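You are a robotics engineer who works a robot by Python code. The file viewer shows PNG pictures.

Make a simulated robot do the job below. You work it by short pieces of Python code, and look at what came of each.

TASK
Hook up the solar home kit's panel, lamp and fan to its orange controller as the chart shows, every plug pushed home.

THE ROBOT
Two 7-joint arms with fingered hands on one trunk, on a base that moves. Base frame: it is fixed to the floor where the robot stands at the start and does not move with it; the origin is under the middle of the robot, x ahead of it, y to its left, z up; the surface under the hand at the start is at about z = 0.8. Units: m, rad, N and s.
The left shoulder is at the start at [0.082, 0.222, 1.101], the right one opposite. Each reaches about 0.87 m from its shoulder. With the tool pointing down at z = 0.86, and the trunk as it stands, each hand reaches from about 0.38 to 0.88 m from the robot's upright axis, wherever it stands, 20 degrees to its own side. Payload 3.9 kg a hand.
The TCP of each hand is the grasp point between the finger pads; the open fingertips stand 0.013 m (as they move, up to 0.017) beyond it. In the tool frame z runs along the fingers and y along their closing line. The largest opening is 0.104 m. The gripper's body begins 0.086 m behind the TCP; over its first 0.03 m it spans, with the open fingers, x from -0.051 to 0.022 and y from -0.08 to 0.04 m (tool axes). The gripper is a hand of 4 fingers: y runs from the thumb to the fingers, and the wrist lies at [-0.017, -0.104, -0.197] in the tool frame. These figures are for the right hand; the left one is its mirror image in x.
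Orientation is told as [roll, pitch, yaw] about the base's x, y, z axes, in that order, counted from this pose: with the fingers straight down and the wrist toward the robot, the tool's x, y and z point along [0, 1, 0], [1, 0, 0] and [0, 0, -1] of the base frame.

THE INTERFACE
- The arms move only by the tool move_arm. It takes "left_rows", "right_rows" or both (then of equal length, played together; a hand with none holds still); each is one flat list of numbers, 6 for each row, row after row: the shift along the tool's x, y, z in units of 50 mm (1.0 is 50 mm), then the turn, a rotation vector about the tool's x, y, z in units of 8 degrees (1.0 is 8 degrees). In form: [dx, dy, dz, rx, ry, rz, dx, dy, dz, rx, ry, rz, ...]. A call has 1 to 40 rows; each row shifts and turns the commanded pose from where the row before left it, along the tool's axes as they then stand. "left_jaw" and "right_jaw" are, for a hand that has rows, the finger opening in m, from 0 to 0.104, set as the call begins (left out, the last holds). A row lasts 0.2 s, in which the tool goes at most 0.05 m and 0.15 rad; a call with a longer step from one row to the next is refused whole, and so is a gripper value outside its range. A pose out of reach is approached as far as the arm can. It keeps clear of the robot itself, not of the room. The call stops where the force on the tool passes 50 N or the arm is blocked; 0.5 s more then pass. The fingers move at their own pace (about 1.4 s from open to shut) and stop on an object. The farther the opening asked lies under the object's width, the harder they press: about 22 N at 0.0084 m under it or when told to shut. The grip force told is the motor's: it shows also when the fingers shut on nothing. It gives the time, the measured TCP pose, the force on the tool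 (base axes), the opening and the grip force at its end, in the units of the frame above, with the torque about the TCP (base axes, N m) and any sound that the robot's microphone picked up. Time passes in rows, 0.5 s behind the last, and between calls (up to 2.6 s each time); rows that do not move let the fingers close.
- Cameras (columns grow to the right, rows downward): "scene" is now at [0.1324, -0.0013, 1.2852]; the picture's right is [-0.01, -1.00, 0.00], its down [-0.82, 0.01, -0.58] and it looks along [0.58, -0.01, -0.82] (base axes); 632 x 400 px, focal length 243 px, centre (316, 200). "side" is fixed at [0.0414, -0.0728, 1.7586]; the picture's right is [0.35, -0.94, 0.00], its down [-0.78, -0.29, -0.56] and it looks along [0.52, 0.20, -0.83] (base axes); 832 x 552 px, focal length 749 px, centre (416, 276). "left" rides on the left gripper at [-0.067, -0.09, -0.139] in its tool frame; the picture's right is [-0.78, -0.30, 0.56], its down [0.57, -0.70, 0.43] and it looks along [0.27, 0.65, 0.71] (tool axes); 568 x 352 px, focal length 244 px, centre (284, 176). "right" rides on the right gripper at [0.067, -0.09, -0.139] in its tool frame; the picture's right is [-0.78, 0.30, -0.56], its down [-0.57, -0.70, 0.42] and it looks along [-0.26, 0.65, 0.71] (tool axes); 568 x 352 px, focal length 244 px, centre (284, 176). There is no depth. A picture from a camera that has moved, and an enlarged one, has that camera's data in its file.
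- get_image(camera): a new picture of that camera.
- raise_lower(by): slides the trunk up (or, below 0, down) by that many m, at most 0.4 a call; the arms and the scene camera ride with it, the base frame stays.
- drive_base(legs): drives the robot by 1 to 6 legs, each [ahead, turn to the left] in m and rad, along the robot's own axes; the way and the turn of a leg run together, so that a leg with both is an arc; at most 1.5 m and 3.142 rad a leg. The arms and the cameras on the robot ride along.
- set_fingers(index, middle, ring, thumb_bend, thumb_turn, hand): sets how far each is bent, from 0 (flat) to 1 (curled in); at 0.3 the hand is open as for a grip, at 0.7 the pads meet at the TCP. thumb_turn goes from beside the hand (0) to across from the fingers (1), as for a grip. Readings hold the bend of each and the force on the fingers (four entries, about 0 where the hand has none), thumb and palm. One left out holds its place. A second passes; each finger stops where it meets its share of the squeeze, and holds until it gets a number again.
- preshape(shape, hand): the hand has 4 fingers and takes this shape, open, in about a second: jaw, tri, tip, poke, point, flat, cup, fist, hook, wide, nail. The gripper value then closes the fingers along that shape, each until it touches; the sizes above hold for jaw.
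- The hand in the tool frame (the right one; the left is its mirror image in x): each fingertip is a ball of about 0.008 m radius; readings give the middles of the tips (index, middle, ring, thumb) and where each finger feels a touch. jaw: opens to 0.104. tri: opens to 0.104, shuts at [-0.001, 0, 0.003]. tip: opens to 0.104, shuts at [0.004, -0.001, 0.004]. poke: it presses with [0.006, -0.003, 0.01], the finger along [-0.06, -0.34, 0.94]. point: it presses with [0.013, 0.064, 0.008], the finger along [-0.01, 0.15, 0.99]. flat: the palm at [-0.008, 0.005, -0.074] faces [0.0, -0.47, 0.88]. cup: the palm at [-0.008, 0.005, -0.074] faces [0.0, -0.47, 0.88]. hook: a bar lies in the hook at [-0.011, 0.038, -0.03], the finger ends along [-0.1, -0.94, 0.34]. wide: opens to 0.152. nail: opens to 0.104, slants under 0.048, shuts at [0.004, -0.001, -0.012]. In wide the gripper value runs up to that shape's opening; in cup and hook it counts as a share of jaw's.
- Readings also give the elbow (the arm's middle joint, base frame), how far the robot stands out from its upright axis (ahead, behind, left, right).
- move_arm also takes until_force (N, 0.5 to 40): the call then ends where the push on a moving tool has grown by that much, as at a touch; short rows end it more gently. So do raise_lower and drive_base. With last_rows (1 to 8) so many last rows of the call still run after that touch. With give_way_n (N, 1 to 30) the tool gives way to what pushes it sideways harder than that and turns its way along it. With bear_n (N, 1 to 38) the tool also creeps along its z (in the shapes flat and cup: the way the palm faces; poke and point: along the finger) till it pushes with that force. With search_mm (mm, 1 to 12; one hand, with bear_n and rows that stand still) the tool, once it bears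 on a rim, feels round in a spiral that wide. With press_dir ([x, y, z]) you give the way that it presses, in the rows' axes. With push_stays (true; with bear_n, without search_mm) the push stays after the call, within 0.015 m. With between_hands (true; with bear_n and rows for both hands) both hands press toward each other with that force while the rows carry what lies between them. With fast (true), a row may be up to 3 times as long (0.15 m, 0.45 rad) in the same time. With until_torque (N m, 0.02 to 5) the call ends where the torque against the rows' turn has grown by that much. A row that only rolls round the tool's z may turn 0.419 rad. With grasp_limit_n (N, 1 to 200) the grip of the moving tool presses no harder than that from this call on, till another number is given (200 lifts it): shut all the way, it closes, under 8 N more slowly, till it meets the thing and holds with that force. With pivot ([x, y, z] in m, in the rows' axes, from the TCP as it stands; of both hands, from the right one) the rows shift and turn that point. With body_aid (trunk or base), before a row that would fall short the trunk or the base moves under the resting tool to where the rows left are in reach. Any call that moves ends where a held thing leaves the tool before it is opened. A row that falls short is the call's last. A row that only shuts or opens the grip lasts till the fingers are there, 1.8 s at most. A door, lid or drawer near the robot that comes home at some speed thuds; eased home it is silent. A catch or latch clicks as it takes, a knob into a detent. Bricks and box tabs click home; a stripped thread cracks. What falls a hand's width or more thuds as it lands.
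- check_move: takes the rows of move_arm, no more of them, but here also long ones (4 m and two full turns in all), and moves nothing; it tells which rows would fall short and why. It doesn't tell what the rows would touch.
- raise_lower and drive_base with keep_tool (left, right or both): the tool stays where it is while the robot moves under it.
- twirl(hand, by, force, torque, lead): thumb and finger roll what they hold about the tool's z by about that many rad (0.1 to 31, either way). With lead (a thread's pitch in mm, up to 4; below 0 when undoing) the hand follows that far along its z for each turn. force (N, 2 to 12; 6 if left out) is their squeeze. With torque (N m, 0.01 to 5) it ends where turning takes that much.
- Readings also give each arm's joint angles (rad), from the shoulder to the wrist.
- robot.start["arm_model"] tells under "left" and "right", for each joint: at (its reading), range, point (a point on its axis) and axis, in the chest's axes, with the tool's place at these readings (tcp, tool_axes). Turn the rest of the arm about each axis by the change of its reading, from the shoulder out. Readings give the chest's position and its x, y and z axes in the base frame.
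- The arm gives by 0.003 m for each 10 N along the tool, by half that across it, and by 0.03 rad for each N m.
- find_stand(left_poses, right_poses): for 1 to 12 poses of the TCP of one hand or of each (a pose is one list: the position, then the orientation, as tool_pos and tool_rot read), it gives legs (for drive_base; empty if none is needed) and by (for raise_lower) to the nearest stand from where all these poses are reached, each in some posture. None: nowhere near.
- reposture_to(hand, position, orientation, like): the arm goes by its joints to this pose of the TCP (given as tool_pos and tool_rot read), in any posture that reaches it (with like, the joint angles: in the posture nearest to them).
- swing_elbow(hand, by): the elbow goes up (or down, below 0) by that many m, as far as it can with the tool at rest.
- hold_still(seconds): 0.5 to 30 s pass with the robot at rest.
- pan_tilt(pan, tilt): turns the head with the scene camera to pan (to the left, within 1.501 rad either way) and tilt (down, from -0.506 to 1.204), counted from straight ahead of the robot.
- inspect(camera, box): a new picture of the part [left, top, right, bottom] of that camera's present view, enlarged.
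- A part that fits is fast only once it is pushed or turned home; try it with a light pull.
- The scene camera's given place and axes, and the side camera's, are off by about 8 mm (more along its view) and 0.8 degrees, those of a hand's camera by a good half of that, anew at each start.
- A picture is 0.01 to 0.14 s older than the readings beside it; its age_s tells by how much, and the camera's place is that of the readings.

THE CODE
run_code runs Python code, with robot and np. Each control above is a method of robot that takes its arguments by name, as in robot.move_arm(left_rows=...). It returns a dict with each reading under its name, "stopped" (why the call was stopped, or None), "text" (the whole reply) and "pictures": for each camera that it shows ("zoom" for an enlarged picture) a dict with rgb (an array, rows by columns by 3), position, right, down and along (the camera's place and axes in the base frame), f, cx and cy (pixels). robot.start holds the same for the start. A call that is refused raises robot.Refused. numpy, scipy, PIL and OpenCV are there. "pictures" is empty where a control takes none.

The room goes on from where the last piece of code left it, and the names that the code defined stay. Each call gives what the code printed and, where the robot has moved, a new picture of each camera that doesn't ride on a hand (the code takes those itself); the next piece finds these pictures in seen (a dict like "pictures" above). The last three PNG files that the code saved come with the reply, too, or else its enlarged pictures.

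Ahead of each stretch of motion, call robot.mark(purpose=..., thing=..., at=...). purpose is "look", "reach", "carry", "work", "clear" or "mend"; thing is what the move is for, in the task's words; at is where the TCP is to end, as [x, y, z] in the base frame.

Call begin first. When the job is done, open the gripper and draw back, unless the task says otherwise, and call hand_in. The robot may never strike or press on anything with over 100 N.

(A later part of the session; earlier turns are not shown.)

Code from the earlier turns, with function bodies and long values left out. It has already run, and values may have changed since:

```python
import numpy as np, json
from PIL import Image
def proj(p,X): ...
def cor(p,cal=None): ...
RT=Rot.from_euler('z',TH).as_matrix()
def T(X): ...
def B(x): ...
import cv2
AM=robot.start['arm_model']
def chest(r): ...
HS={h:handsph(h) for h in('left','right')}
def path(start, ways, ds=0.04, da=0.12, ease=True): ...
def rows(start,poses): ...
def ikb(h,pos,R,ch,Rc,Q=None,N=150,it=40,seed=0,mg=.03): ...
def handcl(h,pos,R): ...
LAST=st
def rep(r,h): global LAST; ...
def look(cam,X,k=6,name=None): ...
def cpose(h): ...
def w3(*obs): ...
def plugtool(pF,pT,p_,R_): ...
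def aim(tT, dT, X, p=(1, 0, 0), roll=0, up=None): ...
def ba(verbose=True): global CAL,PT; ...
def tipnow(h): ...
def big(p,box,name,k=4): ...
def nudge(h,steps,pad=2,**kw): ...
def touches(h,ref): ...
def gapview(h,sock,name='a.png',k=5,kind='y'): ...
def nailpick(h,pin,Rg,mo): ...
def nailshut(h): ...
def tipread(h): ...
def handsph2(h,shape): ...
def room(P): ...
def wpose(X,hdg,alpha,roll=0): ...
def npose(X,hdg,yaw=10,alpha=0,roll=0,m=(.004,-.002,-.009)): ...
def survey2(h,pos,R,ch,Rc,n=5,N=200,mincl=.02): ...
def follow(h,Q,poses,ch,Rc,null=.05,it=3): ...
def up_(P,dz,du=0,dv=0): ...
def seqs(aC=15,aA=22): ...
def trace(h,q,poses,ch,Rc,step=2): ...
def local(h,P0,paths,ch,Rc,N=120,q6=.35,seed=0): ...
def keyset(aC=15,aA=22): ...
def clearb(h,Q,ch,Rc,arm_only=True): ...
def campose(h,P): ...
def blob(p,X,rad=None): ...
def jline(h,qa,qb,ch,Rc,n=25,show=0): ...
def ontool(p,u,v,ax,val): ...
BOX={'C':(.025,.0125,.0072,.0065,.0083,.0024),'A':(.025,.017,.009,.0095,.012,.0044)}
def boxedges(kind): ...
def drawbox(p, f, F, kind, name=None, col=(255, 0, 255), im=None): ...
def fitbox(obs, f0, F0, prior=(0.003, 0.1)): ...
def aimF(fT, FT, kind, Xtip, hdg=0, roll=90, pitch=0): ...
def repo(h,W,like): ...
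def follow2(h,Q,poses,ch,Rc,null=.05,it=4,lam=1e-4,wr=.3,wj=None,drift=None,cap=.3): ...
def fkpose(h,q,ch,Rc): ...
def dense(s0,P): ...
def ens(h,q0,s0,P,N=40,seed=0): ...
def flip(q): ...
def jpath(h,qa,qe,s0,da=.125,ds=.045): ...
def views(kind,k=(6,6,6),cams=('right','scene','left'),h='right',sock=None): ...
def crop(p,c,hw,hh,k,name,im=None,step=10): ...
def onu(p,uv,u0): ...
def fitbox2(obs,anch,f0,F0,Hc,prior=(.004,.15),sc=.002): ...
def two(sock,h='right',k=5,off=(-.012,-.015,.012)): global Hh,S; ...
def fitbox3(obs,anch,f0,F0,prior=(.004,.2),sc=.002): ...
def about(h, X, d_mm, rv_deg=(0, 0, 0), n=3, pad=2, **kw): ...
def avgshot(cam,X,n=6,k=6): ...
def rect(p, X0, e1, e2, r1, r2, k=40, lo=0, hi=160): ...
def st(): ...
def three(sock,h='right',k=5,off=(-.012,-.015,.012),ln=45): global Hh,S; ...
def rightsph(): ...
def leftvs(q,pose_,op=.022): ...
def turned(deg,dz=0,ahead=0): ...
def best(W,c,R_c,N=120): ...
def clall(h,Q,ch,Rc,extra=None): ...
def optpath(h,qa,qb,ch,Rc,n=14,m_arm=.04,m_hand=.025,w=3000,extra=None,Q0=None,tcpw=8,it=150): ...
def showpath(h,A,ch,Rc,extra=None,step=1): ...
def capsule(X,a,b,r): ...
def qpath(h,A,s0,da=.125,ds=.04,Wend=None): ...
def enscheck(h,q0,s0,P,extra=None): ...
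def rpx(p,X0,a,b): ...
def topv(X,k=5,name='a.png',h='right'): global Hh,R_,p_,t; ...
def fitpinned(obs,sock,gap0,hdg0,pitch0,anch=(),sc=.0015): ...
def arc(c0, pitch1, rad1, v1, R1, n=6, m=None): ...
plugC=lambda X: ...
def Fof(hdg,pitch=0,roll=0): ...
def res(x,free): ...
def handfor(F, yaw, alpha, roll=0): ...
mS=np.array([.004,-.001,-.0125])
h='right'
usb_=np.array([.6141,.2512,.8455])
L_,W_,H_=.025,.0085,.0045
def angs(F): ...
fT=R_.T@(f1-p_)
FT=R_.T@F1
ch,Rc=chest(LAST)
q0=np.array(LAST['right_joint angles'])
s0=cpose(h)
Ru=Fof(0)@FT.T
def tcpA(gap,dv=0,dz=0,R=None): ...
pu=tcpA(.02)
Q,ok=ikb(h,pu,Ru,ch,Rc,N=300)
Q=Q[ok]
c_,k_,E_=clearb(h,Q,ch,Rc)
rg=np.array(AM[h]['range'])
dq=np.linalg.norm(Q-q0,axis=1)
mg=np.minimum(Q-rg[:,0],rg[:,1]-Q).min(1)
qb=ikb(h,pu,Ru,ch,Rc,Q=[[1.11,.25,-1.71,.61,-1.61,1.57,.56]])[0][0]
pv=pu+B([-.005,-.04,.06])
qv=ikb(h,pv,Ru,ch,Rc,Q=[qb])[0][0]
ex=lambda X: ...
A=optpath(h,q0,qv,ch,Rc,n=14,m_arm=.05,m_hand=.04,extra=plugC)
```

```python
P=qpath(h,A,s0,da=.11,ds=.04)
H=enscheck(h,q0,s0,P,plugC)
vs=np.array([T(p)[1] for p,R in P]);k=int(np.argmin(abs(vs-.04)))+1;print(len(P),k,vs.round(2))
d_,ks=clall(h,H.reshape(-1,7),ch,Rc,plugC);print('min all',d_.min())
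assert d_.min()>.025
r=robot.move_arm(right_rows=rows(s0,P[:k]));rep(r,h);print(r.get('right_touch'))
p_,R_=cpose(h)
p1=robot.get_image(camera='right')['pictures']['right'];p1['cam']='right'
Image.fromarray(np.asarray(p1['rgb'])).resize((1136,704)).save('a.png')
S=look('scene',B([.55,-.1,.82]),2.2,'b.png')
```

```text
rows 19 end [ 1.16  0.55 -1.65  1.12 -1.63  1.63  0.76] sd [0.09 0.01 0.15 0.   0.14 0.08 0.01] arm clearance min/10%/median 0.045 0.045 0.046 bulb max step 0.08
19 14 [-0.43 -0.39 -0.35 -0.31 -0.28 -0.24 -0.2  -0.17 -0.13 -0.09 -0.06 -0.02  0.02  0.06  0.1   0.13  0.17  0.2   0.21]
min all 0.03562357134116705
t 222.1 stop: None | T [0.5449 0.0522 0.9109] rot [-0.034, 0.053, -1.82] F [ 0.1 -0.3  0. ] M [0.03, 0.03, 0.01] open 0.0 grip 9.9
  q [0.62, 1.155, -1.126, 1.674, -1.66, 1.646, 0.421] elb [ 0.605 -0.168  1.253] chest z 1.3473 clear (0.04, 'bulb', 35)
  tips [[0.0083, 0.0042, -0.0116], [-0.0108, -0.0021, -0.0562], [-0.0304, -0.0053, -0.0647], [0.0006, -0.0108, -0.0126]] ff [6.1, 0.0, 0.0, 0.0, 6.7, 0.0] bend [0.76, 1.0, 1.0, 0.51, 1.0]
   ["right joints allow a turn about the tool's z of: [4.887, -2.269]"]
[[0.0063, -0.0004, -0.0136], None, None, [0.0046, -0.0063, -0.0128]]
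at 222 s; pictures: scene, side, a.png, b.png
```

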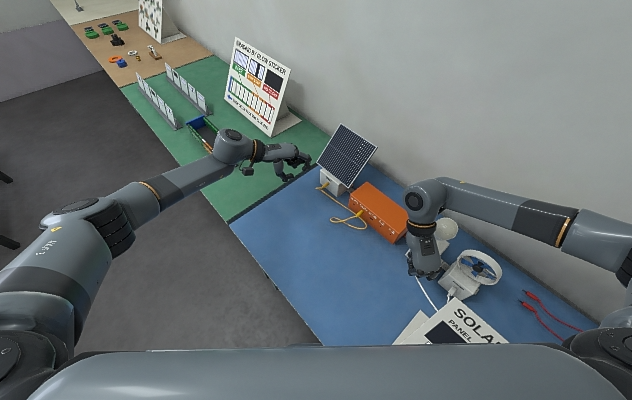

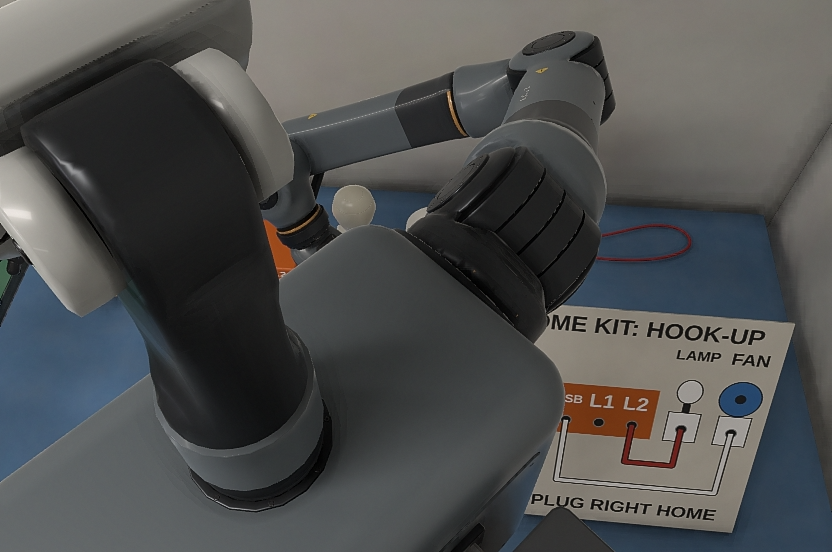

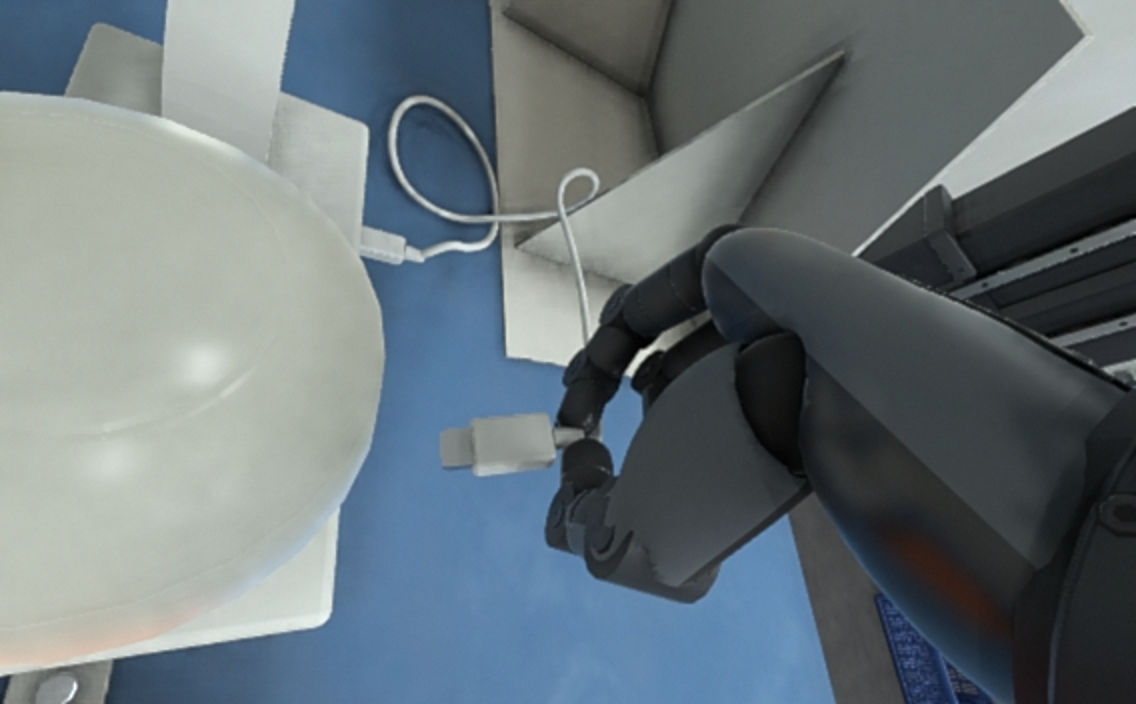

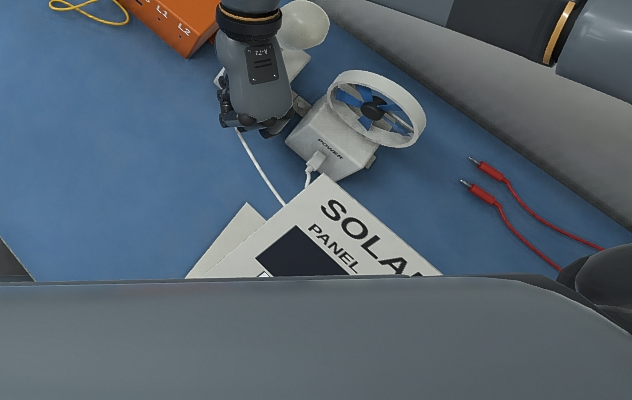

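```python
ch,Rc=chest(LAST);q0=np.array(LAST['right_joint angles']);s0=cpose(h)
W=[P[-4],(pu+B([-.003,-.025,.04]),Ru),(pu,Ru)]
P2=path(s0,W,.035,.1)
H=enscheck(h,q0,s0,P2,plugC)
d_,ks=clall(h,H.reshape(-1,7),ch,Rc,plugC);print('min all',d_.min(),ks[d_.min((0,1)).argmin()])
assert d_.min()>.025
r=robot.move_arm(right_rows=rows(s0,P2)+[0.]*6);rep(r,h);print(r.get('right_touch'))
p_,R_=cpose(h);print('off',(T(p_-pu)*1e3).round(1))
p1=robot.get_image(camera='right')['pictures']['right'];p1['cam']='right'
Image.fromarray(np.asarray(p1['rgb'])).resize((1136,704)).save('a.png')
S=look('scene',B(usb_+[-.02,0,0]),6,'b.png')
Lf=look('left',B(usb_+[-.02,0,0]),6,'c.png')
```

```text
rows 9 end [ 1.1   0.24 -1.68  0.6  -1.64  1.58  0.56] sd [0.05 0.01 0.16 0.01 0.17 0.05 0.01] arm clearance min/10%/median 0.062 0.062 0.062 bulb max step 0.09
min all 0.03325222839333331 table
t 224.3 stop: None | T [0.5502 0.2548 0.8302] rot [0.408, 0.135, -1.769] F [-0.7 -1.  -0.4] M [0.01, -0.04, -0.01] open 0.0 grip 10.3
  q [0.99, 0.223, -1.323, 0.578, -2.007, 1.681, 0.518] elb [0.491 0.078 1.197] chest z 1.3487 clear (0.035, 'table', 49)
  tips [[0.0083, 0.0042, -0.0116], [-0.0108, -0.0021, -0.0562], [-0.0304, -0.0053, -0.0647], [0.0006, -0.0108, -0.0126]] ff [5.9, 0.0, 0.0, 0.0, 6.4, 0.0] bend [0.76, 1.0, 1.0, 0.51, 1.0]
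   ["right joints allow a turn about the tool's z of: [2.443, -3.491]"]
[[0.0064, -0.0005, -0.0128], None, None, [0.0039, -0.0058, -0.0135]]
off [ 0.8  5.9 -0.3]
at 224 s; pictures: scene, side, a.png, b.png, c.png
```

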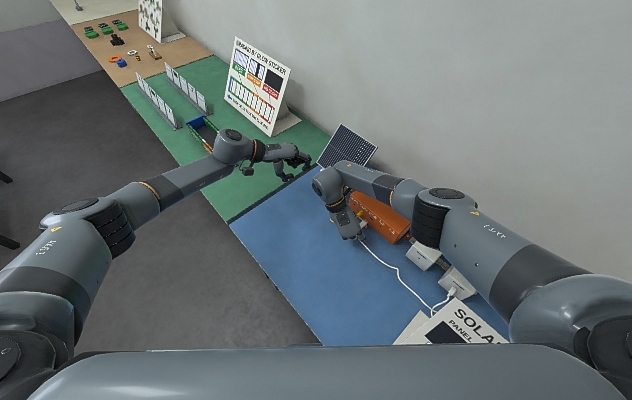

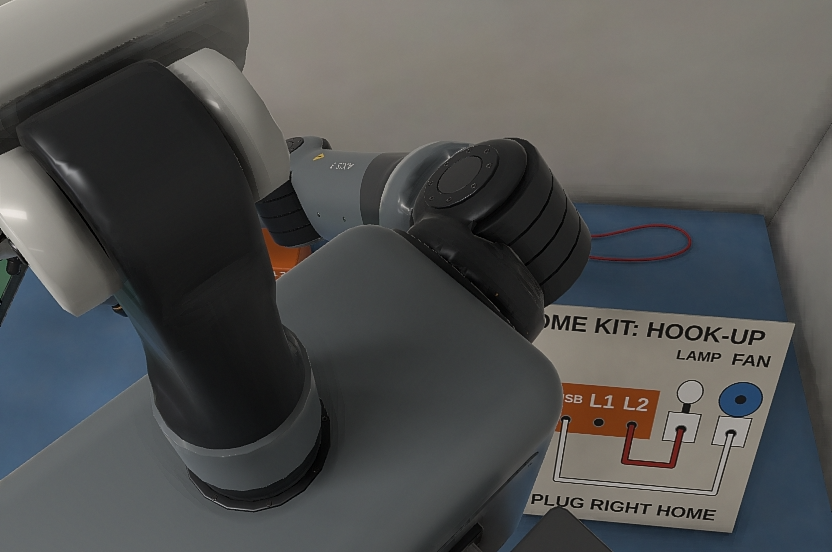

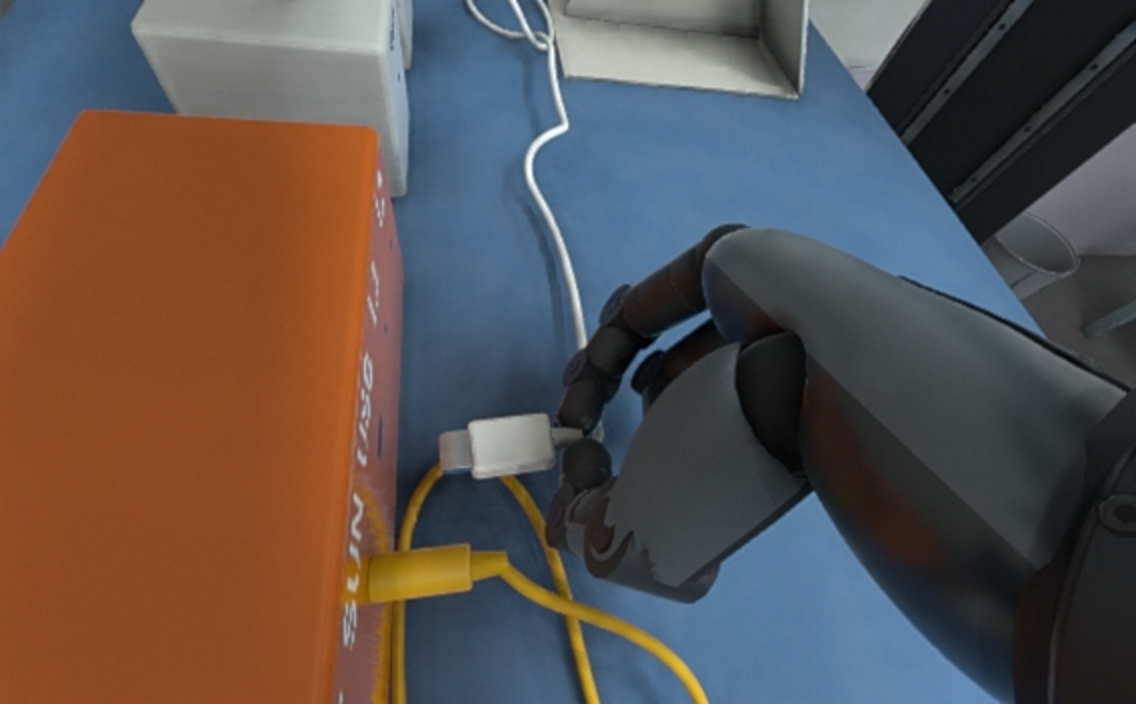

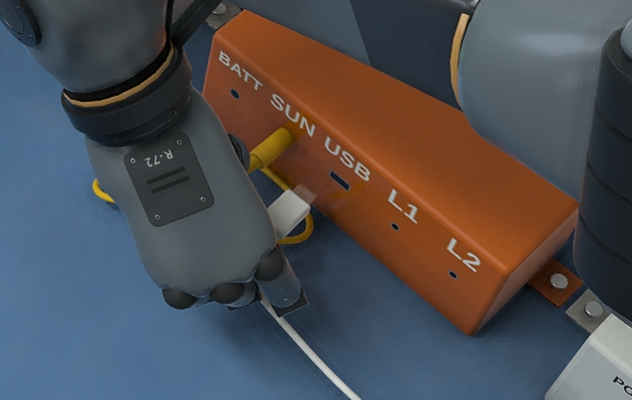

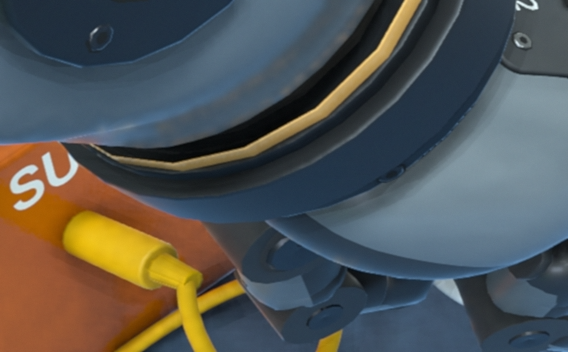

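```python
sockNow=usb_
S=avgshot('scene',B(usb_+[-.02,0,0]),4);S['rgb']=S['rgb'].astype(np.uint8)
Hh=avgshot('right',B(usb_+[-.026,0,0]),3,4);Hh['rgb']=Hh['rgb'].astype(np.uint8)
p_,R_=cpose(h);fN=p_+R_@fT;FN=R_@FT
print('tip rel',((T(fN+FN[:,0]*BOX['A'][3])-usb_)*1e3).round(1),angs(FN))
def drawsock(p,sock,im,w=.0063,t=.0025):
    q=cor(p);c=[B(sock+[0,a*w,b*t]) for a,b in[(1,1),(1,-1),(-1,-1),(-1,1)]]
    for i in range(4): cv2.line(im,*[tuple(((proj(q,c[j%4])-.5)*16).astype(int)) for j in(i,i+1)],(0,255,0),1,cv2.LINE_AA,4)
    return im
crop(Hh,(284,176),284,176,2,'a.png',drawsock(Hh,usb_,drawbox(Hh,fN,FN,'A')),step=20)
crop(S,(310,205),60,50,8,'b.png',drawsock(S,usb_,drawbox(S,fN,FN,'A')))
crop(S,(310,205),60,50,8,'c.png')
C_=np.array(HS['right'][0]) if isinstance(HS['right'],(tuple,list)) else HS['right'];print(np.shape(C_))
```

```text
tip rel [-19.3   6.   -0.2] [ 0.   0.1 -0.2]
a.png origin 0 0 k 2
b.png origin 250 155 k 8
c.png origin 250 155 k 8
(32, 3)
at 224 s; pictures: a.png, b.png, c.png
```

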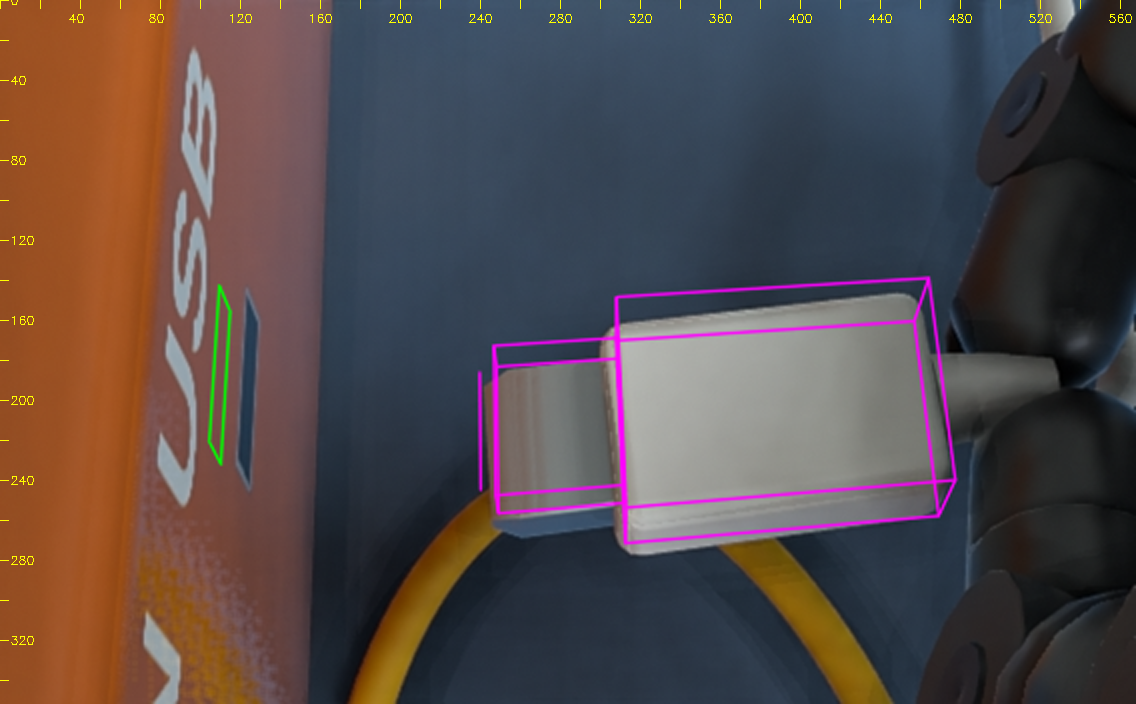

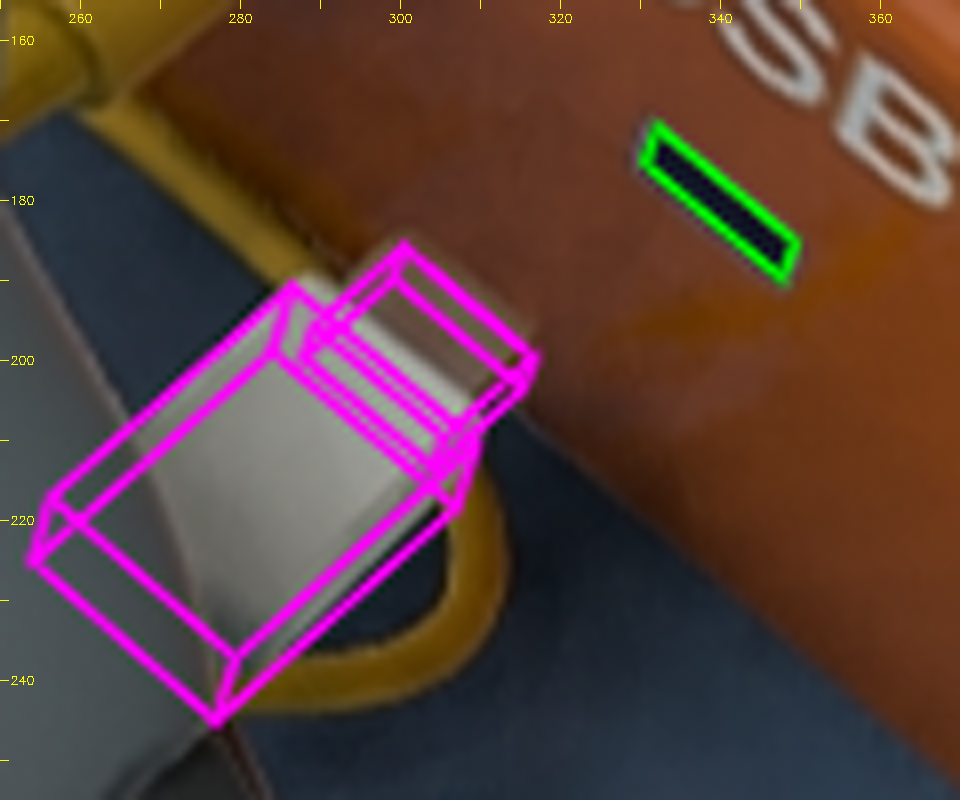

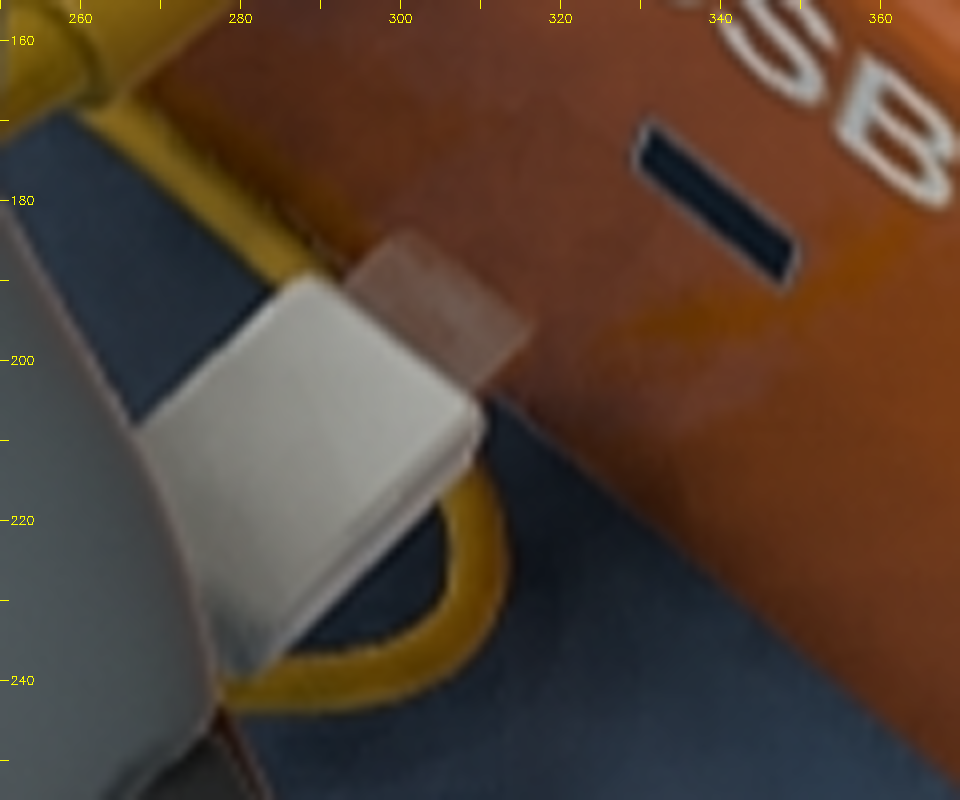

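```python
Wb,Hb=.006,.0022;Lb=.0095
Wv,Hv=.0082,.0042
obs=[(Hh,(0,Wv,-Hv),300,163),(Hh,(-L_,Wv,-Hv),459,144),(Hh,(0,-Wv,-Hv),307,266),(Hh,(-L_,-Wv,-Hv),477,245),(Hh,(0,-Wv,Hv),309,279),(Hh,(-L_,-Wv,Hv),469,259),(Hh,(-.036,0,0),530,195),
 (Hh,(Lb,Wb,-Hb),249,185),(Hh,(Lb,-Wb,-Hb),251,259),(Hh,(Lb,-Wb,Hb),254,269),
 (S,(0,-Wv,-Hv),288,187.8),(S,(0,Wv,-Hv),310.8,205.8),(S,(-L_,Wv,-Hv),279.5,237),(S,(Lb,-Wb,-Hb),300.3,183.4),(S,(Lb,Wb,-Hb),316.6,196.6),(S,(.001,-Wb,-Hb),292.7,190.5),(S,(.001,Wb,-Hb),309,204)]
sw,sh=.0069,.0031
anch=[(Hh,B(usb_+[0,-sw,sh]),123.5,144),(Hh,B(usb_+[0,-sw,-sh]),129.5,160),(Hh,B(usb_+[0,sw,sh]),118,233),(Hh,B(usb_+[0,sw,-sh]),125,245)]
for a,b,uv in[(1,1,(331.3,169.4)),(-1,1,(350.3,186.3)),(-1,-1,(348.3,191.5)),(1,-1,(328.8,174.5))]: print(onu(S,uv,usb_[0])-usb_)
f2,F2,co=fitbox3(obs,anch,fN,FN,prior=(.004,.1),sc=.003)
print('front rel',((T(f2)-usb_)*1e3).round(1),'tip rel',((T(f2+F2[:,0]*.0107)-usb_)*1e3).round(1),angs(F2))
crop(Hh,(284,176),284,176,2,'a.png',drawsock(Hh,usb_-T(co),drawbox(Hh,f2-co,F2,'A')),step=20)
crop(S,(310,205),60,50,8,'b.png',drawsock(S,usb_,drawbox(S,f2,F2,'A')))
sun=np.array([.6141,.2912,.8455])
plugY=lambda X:{'plugY':np.minimum(capsule(X,sun,sun+[-.022,0,0],.0065),capsule(X,sun,sun+[-.037,0,0],.0035)),'cabY':capsule(X,sun+[-.037,0,0],sun+[-.06,.014,-.003],.002)}
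C_,r_=HS[h]
for gap in(.01,0,-.0107):
    X=(C_@Ru.T+tcpA(gap))@RT;print(gap,{k:(round(float((d-r_).min()),4),int((d-r_).argmin())) for k,d in plugY(X).items()})
```

```text
[0.     0.0072 0.0031]
[ 0.     -0.007   0.0022]
[ 0.     -0.007  -0.0036]
[ 0.      0.0076 -0.0029]
res [ 2.  -0.4  0.3  1.2  2.5 -1.2 -0.6 -0.6  1.7 -0.  -0.3  0.3 -0.5  0.4 -1.7  0.3 -1.1  0.6 -1.6 -0.  -0.3  0.7 -0.2  1.   2.2 -2.8  0.7 -0.7  1.1 -0.7 -1.4
  1.2 -0.9  1.1 -0.4  0.2 -0.4  0.1 -0.2 -0.8 -0.3 -0.5] 
sd mm/deg [0.3 0.2 0.5] [1.7 1.3 0.5] cam off [ 1.5 -0.2  2.6] hdg 1.9 pitch -0.4 roll 89.6
front rel [-28.2   6.8   0.4] tip rel [-17.6   7.1   0.3] [ 1.9 -0.4 -0.4]
a.png origin 0 0 k 2
b.png origin 250 155 k 8
0.01 {'plugY': (0.0015, 29), 'cabY': (0.0026, 29)}
0 {'plugY': (-0.0024, 29), 'cabY': (-0.0009, 29)}
-0.0107 {'plugY': (-0.0046, 29), 'cabY': (0.0031, 29)}
at 224 s; pictures: a.png, b.png
```

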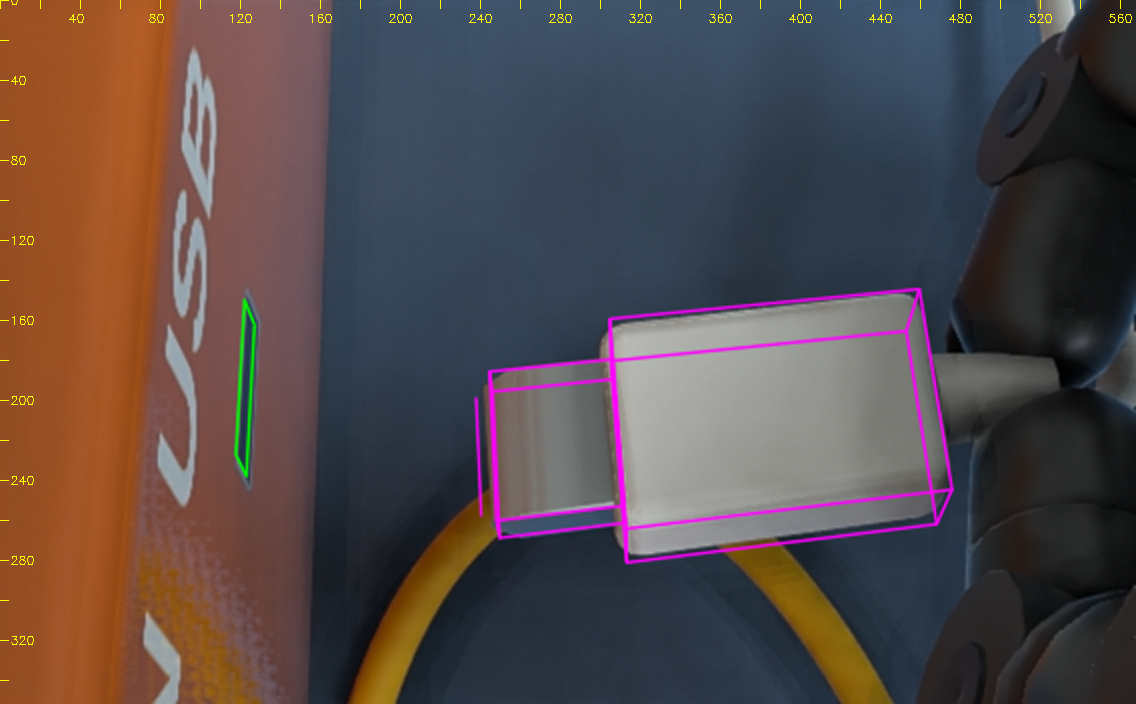

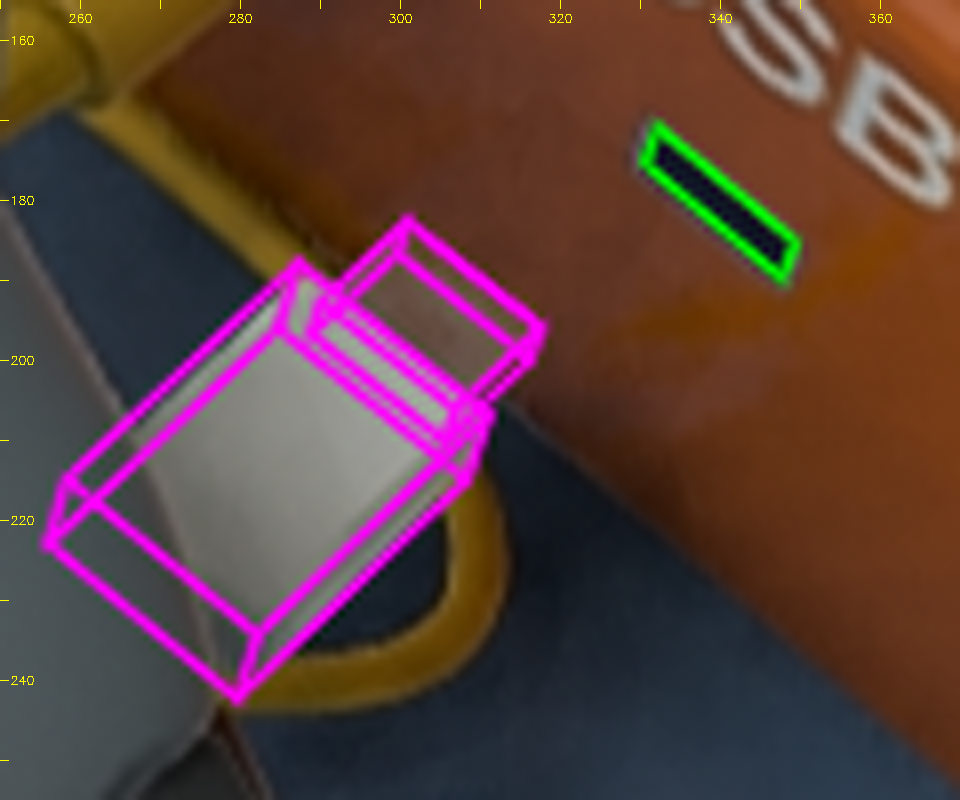

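```python
for i in range(24,32): print(i,(C_[i]*1e3).round(1),r_[i],((T(p_+R_@C_[i])-usb_)*1e3).round(1))
Lf=look('left',B(usb_+[-.045,.03,.005]),6,None)
def drawsph(p,X,r,im,col=(0,255,255)):
    q=cor(p);c=proj(q,X);rad=r*q['f']/((X-np.array(q['position']))@np.array(q['along']));cv2.circle(im,tuple((c*16).astype(int)),int(rad*16),col,1,cv2.LINE_AA,4);return im
im=np.ascontiguousarray(np.asarray(Lf['rgb'])).copy()
for i in(28,29,31): drawsph(Lf,p_+R_@C_[i],r_[i],im)
drawsph(Lf,B(sun+[-.022,0,0]),.0065,im,(0,255,0));drawsph(Lf,B(sun),.0065,im,(0,255,0))
crop(Lf,(284,176),284,176,2,'a.png',im,step=20)
H2=look('right',B(usb_+[-.04,.025,.005]),3,None)
im=np.ascontiguousarray(np.asarray(H2['rgb'])).copy()
for i in(28,29,31): drawsph(H2,p_+R_@C_[i],r_[i],im)
drawsph(H2,B(sun+[-.022,0,0])-co,.0065,im,(0,255,0));drawsph(H2,B(sun)-co,.0065,im,(0,255,0))
crop(H2,(284,176),284,176,2,'b.png',im,step=20)
print(T(np.array(Lf['position'])),T(np.array(H2['position'])))
```

```text
24 [-35.  16. -40.] 0.011 [-116.1    9.8    5.1]
25 [  3. -48. -75.] 0.017 [-71.2  50.8  60.5]
26 [ 10.  43. -42.] 0.0105 [-93.6 -34.9  20.9]
27 [  9.  27. -18.] 0.0095 [-77.3 -22.1   0.8]
28 [  1. -56. -45.] 0.013 [-56.9  56.6  33.5]
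29 [  0. -36. -20.] 0.0105 [-56.6  37.7   7.6]
30 [  9.  18. -12.] 0.009 [-70.8 -14.6  -3.4]
31 [  1. -20. -13.] 0.009 [-60.2  22.6  -0.5]
a.png origin 0 0 k 2
b.png origin 0 0 k 2
[0.3527 0.4759 1.0923] [0.5864 0.3131 0.9949]
at 224 s; pictures: a.png, b.png
```

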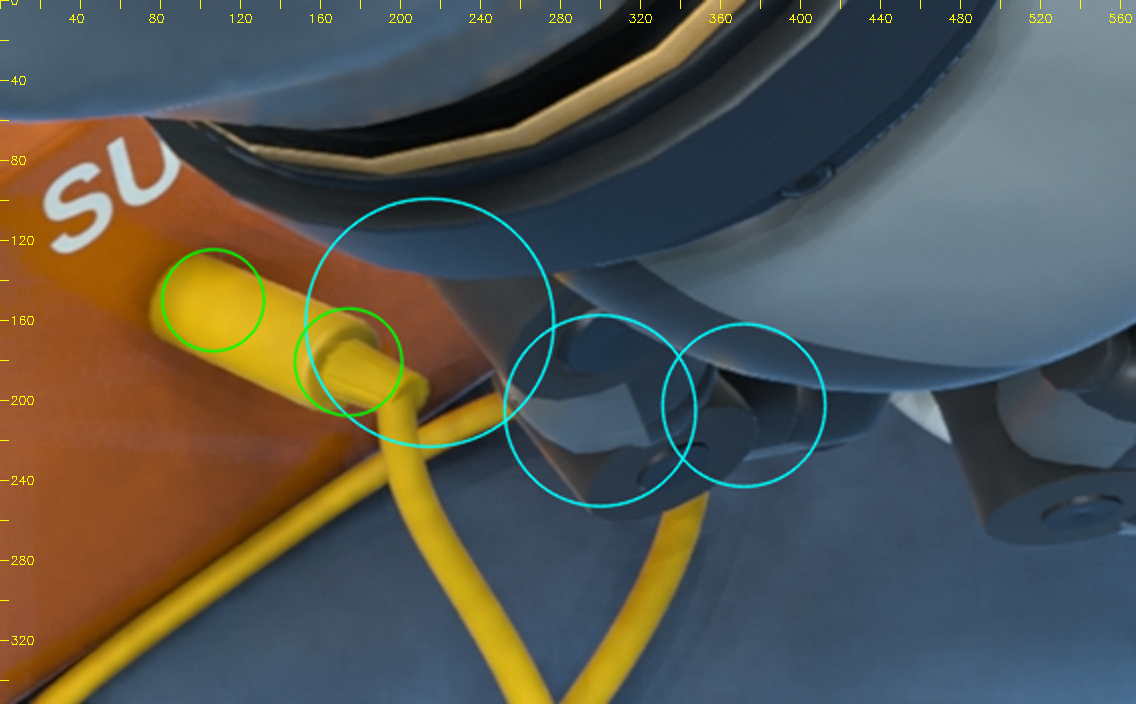

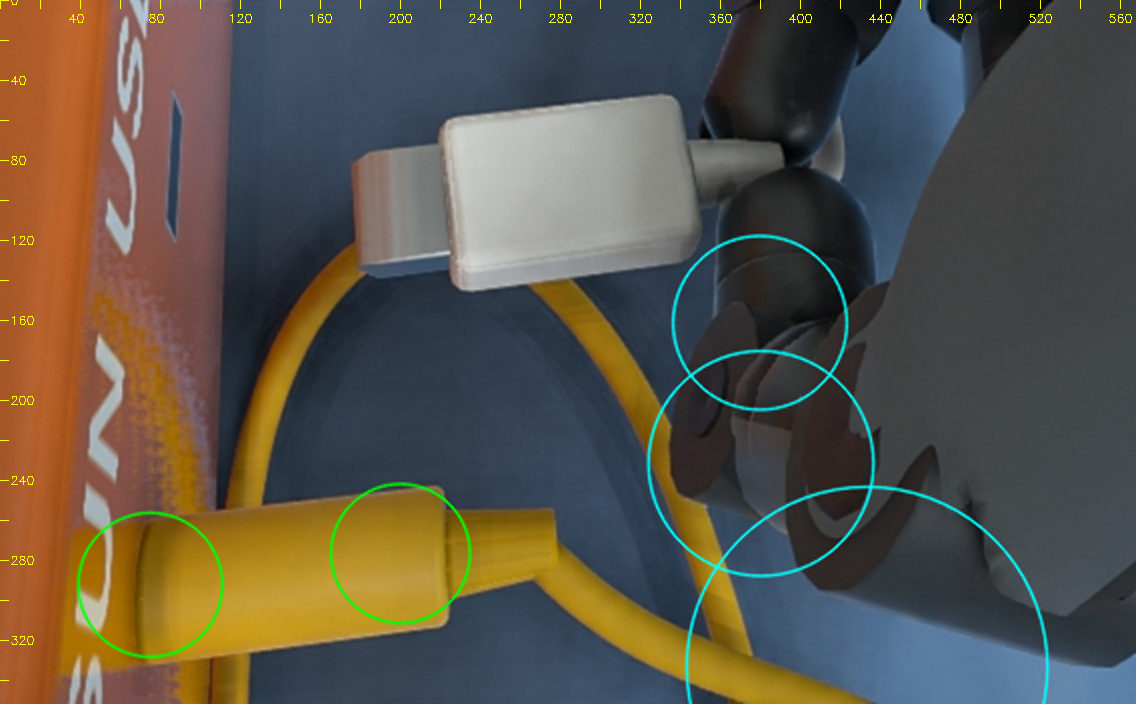

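```python
tipA=f2+F2[:,0]*.0107
r=about(h,tipA,[13,-7.1,-.4],(0,0,-1.6),n=3,pad=2)
def shotsA(k=5,x=-.016):
    global S,Hh,p_,R_
    S=avgshot('scene',B(usb_+[-.02,0,0]),4);S['rgb']=S['rgb'].astype(np.uint8)
    Hh=avgshot('right',B(usb_+[x,0,0]),3,k);Hh['rgb']=Hh['rgb'].astype(np.uint8);p_,R_=cpose(h)
    crop(Hh,(284,176),284,176,2,'a.png',step=20);crop(S,(320,195),50,40,10,'b.png')
    Image.fromarray(rect(S,usb_,(0,-1,0),(-1,0,0),(-16,16),(-6,40),18,10,215)).save('c.png')
shotsA()
```

```text
hand clearance [('ctrl', 0.03), ('table', 0.033), ('panel', 0.079)]
t 225.6 stop: None | T [0.5622 0.249  0.8307] rot [0.406, 0.136, -1.796] F [ 0.1 -0.4 -0.3] M [0.03, -0.01, 0.01] open 0.0 grip 9.9
  q [0.988, 0.244, -1.316, 0.567, -1.998, 1.674, 0.51] elb [0.497 0.072 1.196] chest z 1.3486 clear (0.029, 'ctrl', 47)
  tips [[0.0083, 0.0042, -0.0116], [-0.0108, -0.0021, -0.0562], [-0.0304, -0.0053, -0.0647], [0.0006, -0.0108, -0.0126]] ff [5.8, 0.1, 0.1, 0.0, 6.3, 0.0] bend [0.76, 1.0, 1.0, 0.51, 1.0]
   ["right joints allow a turn about the tool's z of: [2.443, -3.491]"]
a.png origin 0 0 k 2
b.png origin 270 155 k 10
at 226 s; pictures: scene, side, a.png, b.png, c.png
```

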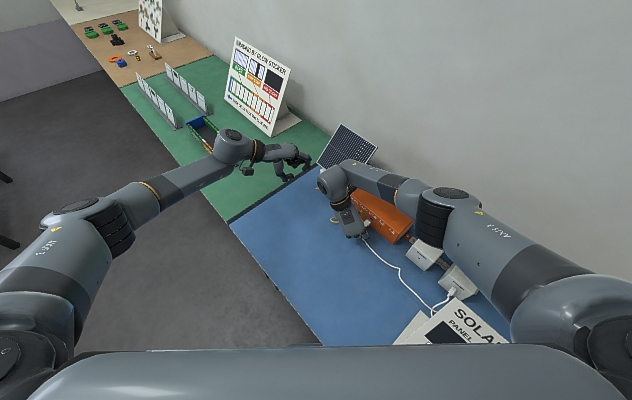

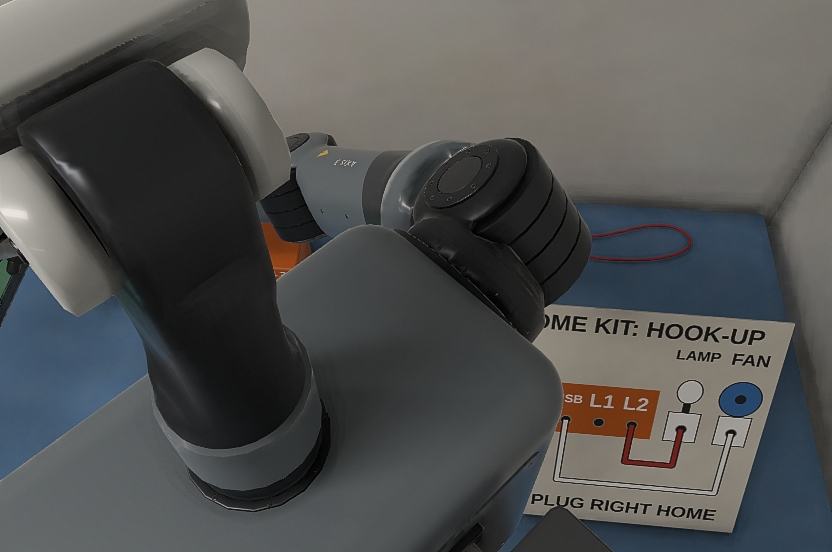

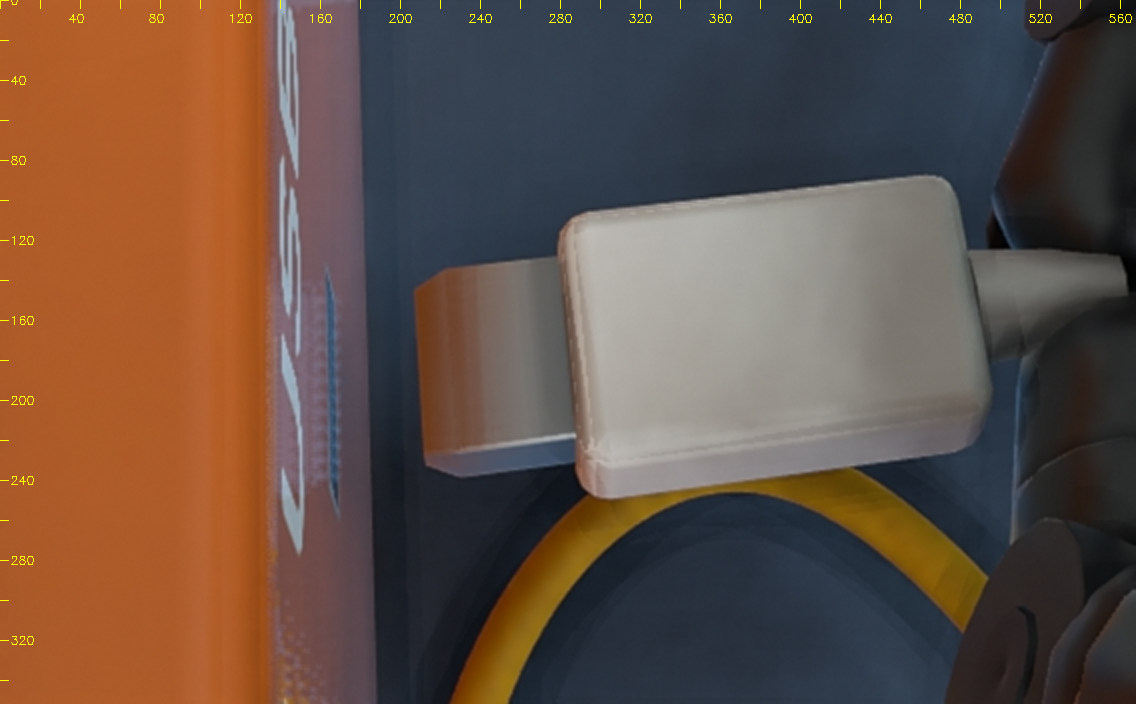

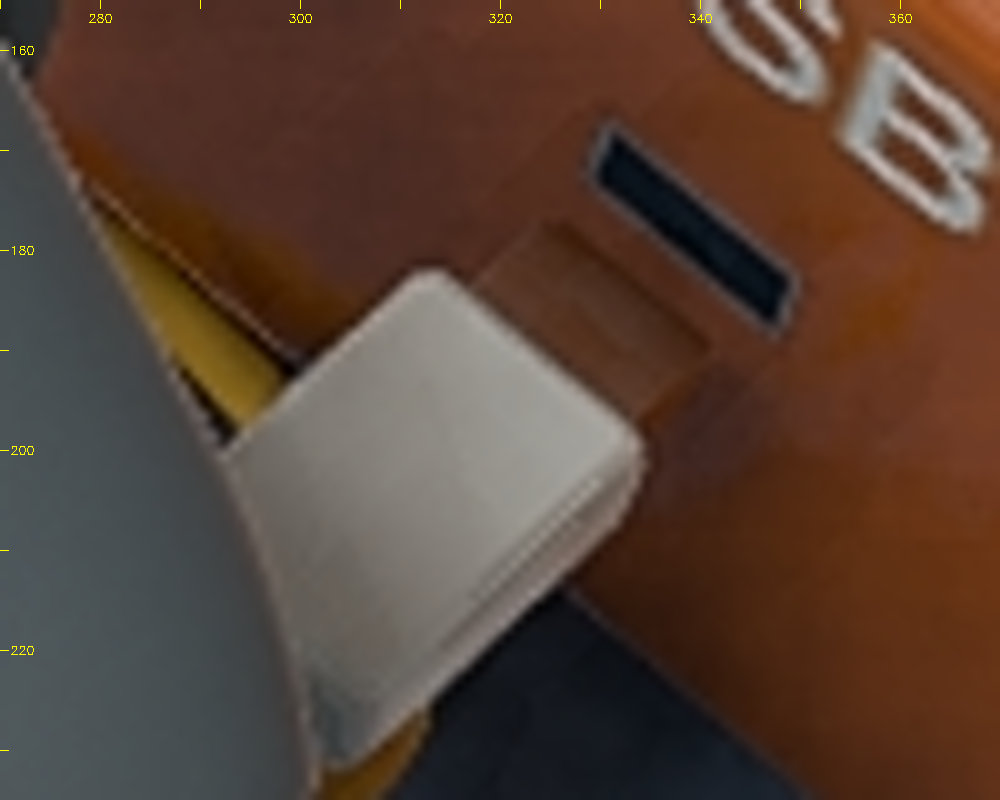

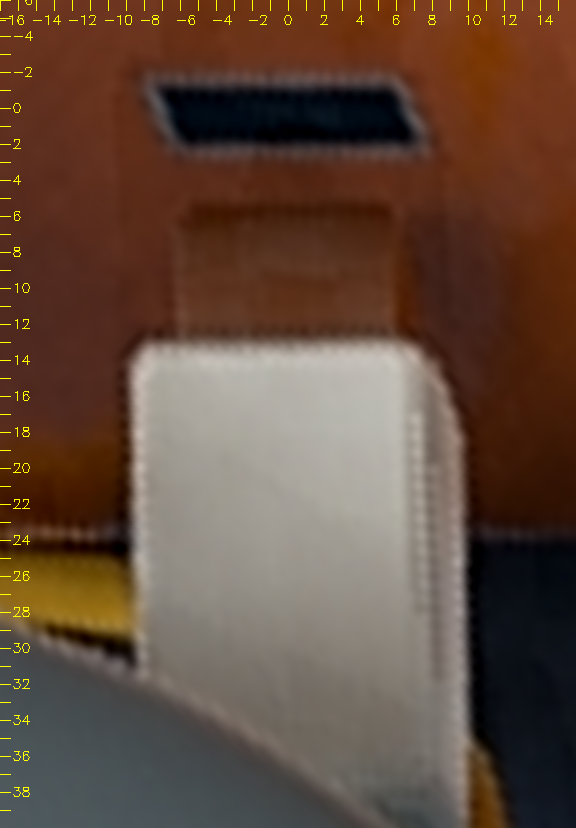

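```python
obs=[(Hh,(0,Wv,-Hv),278,107),(Hh,(-L_,Wv,-Hv),477,85),(Hh,(0,-Wv,-Hv),288,234),(Hh,(-L_,-Wv,-Hv),498,207),(Hh,(0,-Wv,Hv),290,251),(Hh,(-L_,-Wv,Hv),488,225),
 (Hh,(.0078,Wb,-Hb),222,135),(Hh,(.0078,-Wb,-Hb),229,225),(Hh,(.0078,-Wb,Hb),231,238.5),
 (S,(0,-Wv,-Hv),312.8,180.6),(S,(0,Wv,-Hv),334.8,198.9),(S,(.0085,-Wb,-Hb),324.3,177.4),(S,(.0085,Wb,-Hb),340.3,190.8),(S,(.0015,-Wb,-Hb),317.5,183.2),(S,(.0015,Wb,-Hb),333.7,196.9)]
sw,sh=.0071,.0030
sc_=np.mean([onu(S,uv,usb_[0]) for uv in[(331.0,166.6),(350.2,183.6),(348.0,188.8),(328.7,172.0)]],0);print('slot in scene',((sc_-usb_)*1e3).round(1))
anch=[(Hh,B(sc_+[0,-sw,sh]),163,133),(Hh,B(sc_+[0,-sw,-sh]),167,150),(Hh,B(sc_+[0,sw,sh]),165,243),(Hh,B(sc_+[0,sw,-sh]),170,260)]
fN=p_+R_@fT;FN=R_@FT
f3,F3,co=fitbox3(obs,anch,fN,FN,prior=(.004,.1),sc=.003)
print('front rel',((T(f3)-sc_)*1e3).round(1),'tip rel',((T(f3+F3[:,0]*.0098)-sc_)*1e3).round(1),angs(F3))
crop(Hh,(284,176),284,176,2,'a.png',drawsock(Hh,sc_-T(co),drawbox(Hh,f3-co,F3,'A')),step=20)
crop(S,(320,195),50,40,10,'b.png',drawsock(S,sc_,drawbox(S,f3,F3,'A')))
```

```text
slot in scene [ 0.   0.2 -0.4]
res [ 1.6 -0.3 -0.4 -0.   1.2 -0.4 -1.3 -0.   1.8  0.1  0.3  0.3 -0.2 -0.  -1.3  1.2 -0.7 -0.3  0.2  0.1  0.6  0.1  0.7 -0.5  1.  -0.6 -0.5  0.4 -0.4  0.1 -0.3
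 -0.3 -0.3 -0.2 -0.3  0.1 -0.5 -0.5] 
sd mm/deg [0.2 0.2 0.5] [1.6 1.5 0.6] cam off [ 1.6 -0.3  0.5] hdg -0.1 pitch -3.2 roll 88.7
front rel [-15.   -0.5  -0.3] tip rel [-5.3 -0.5 -0.8] [-0.1 -3.2 -1.3]
a.png origin 0 0 k 2
b.png origin 270 155 k 10
at 226 s; pictures: a.png, b.png
```

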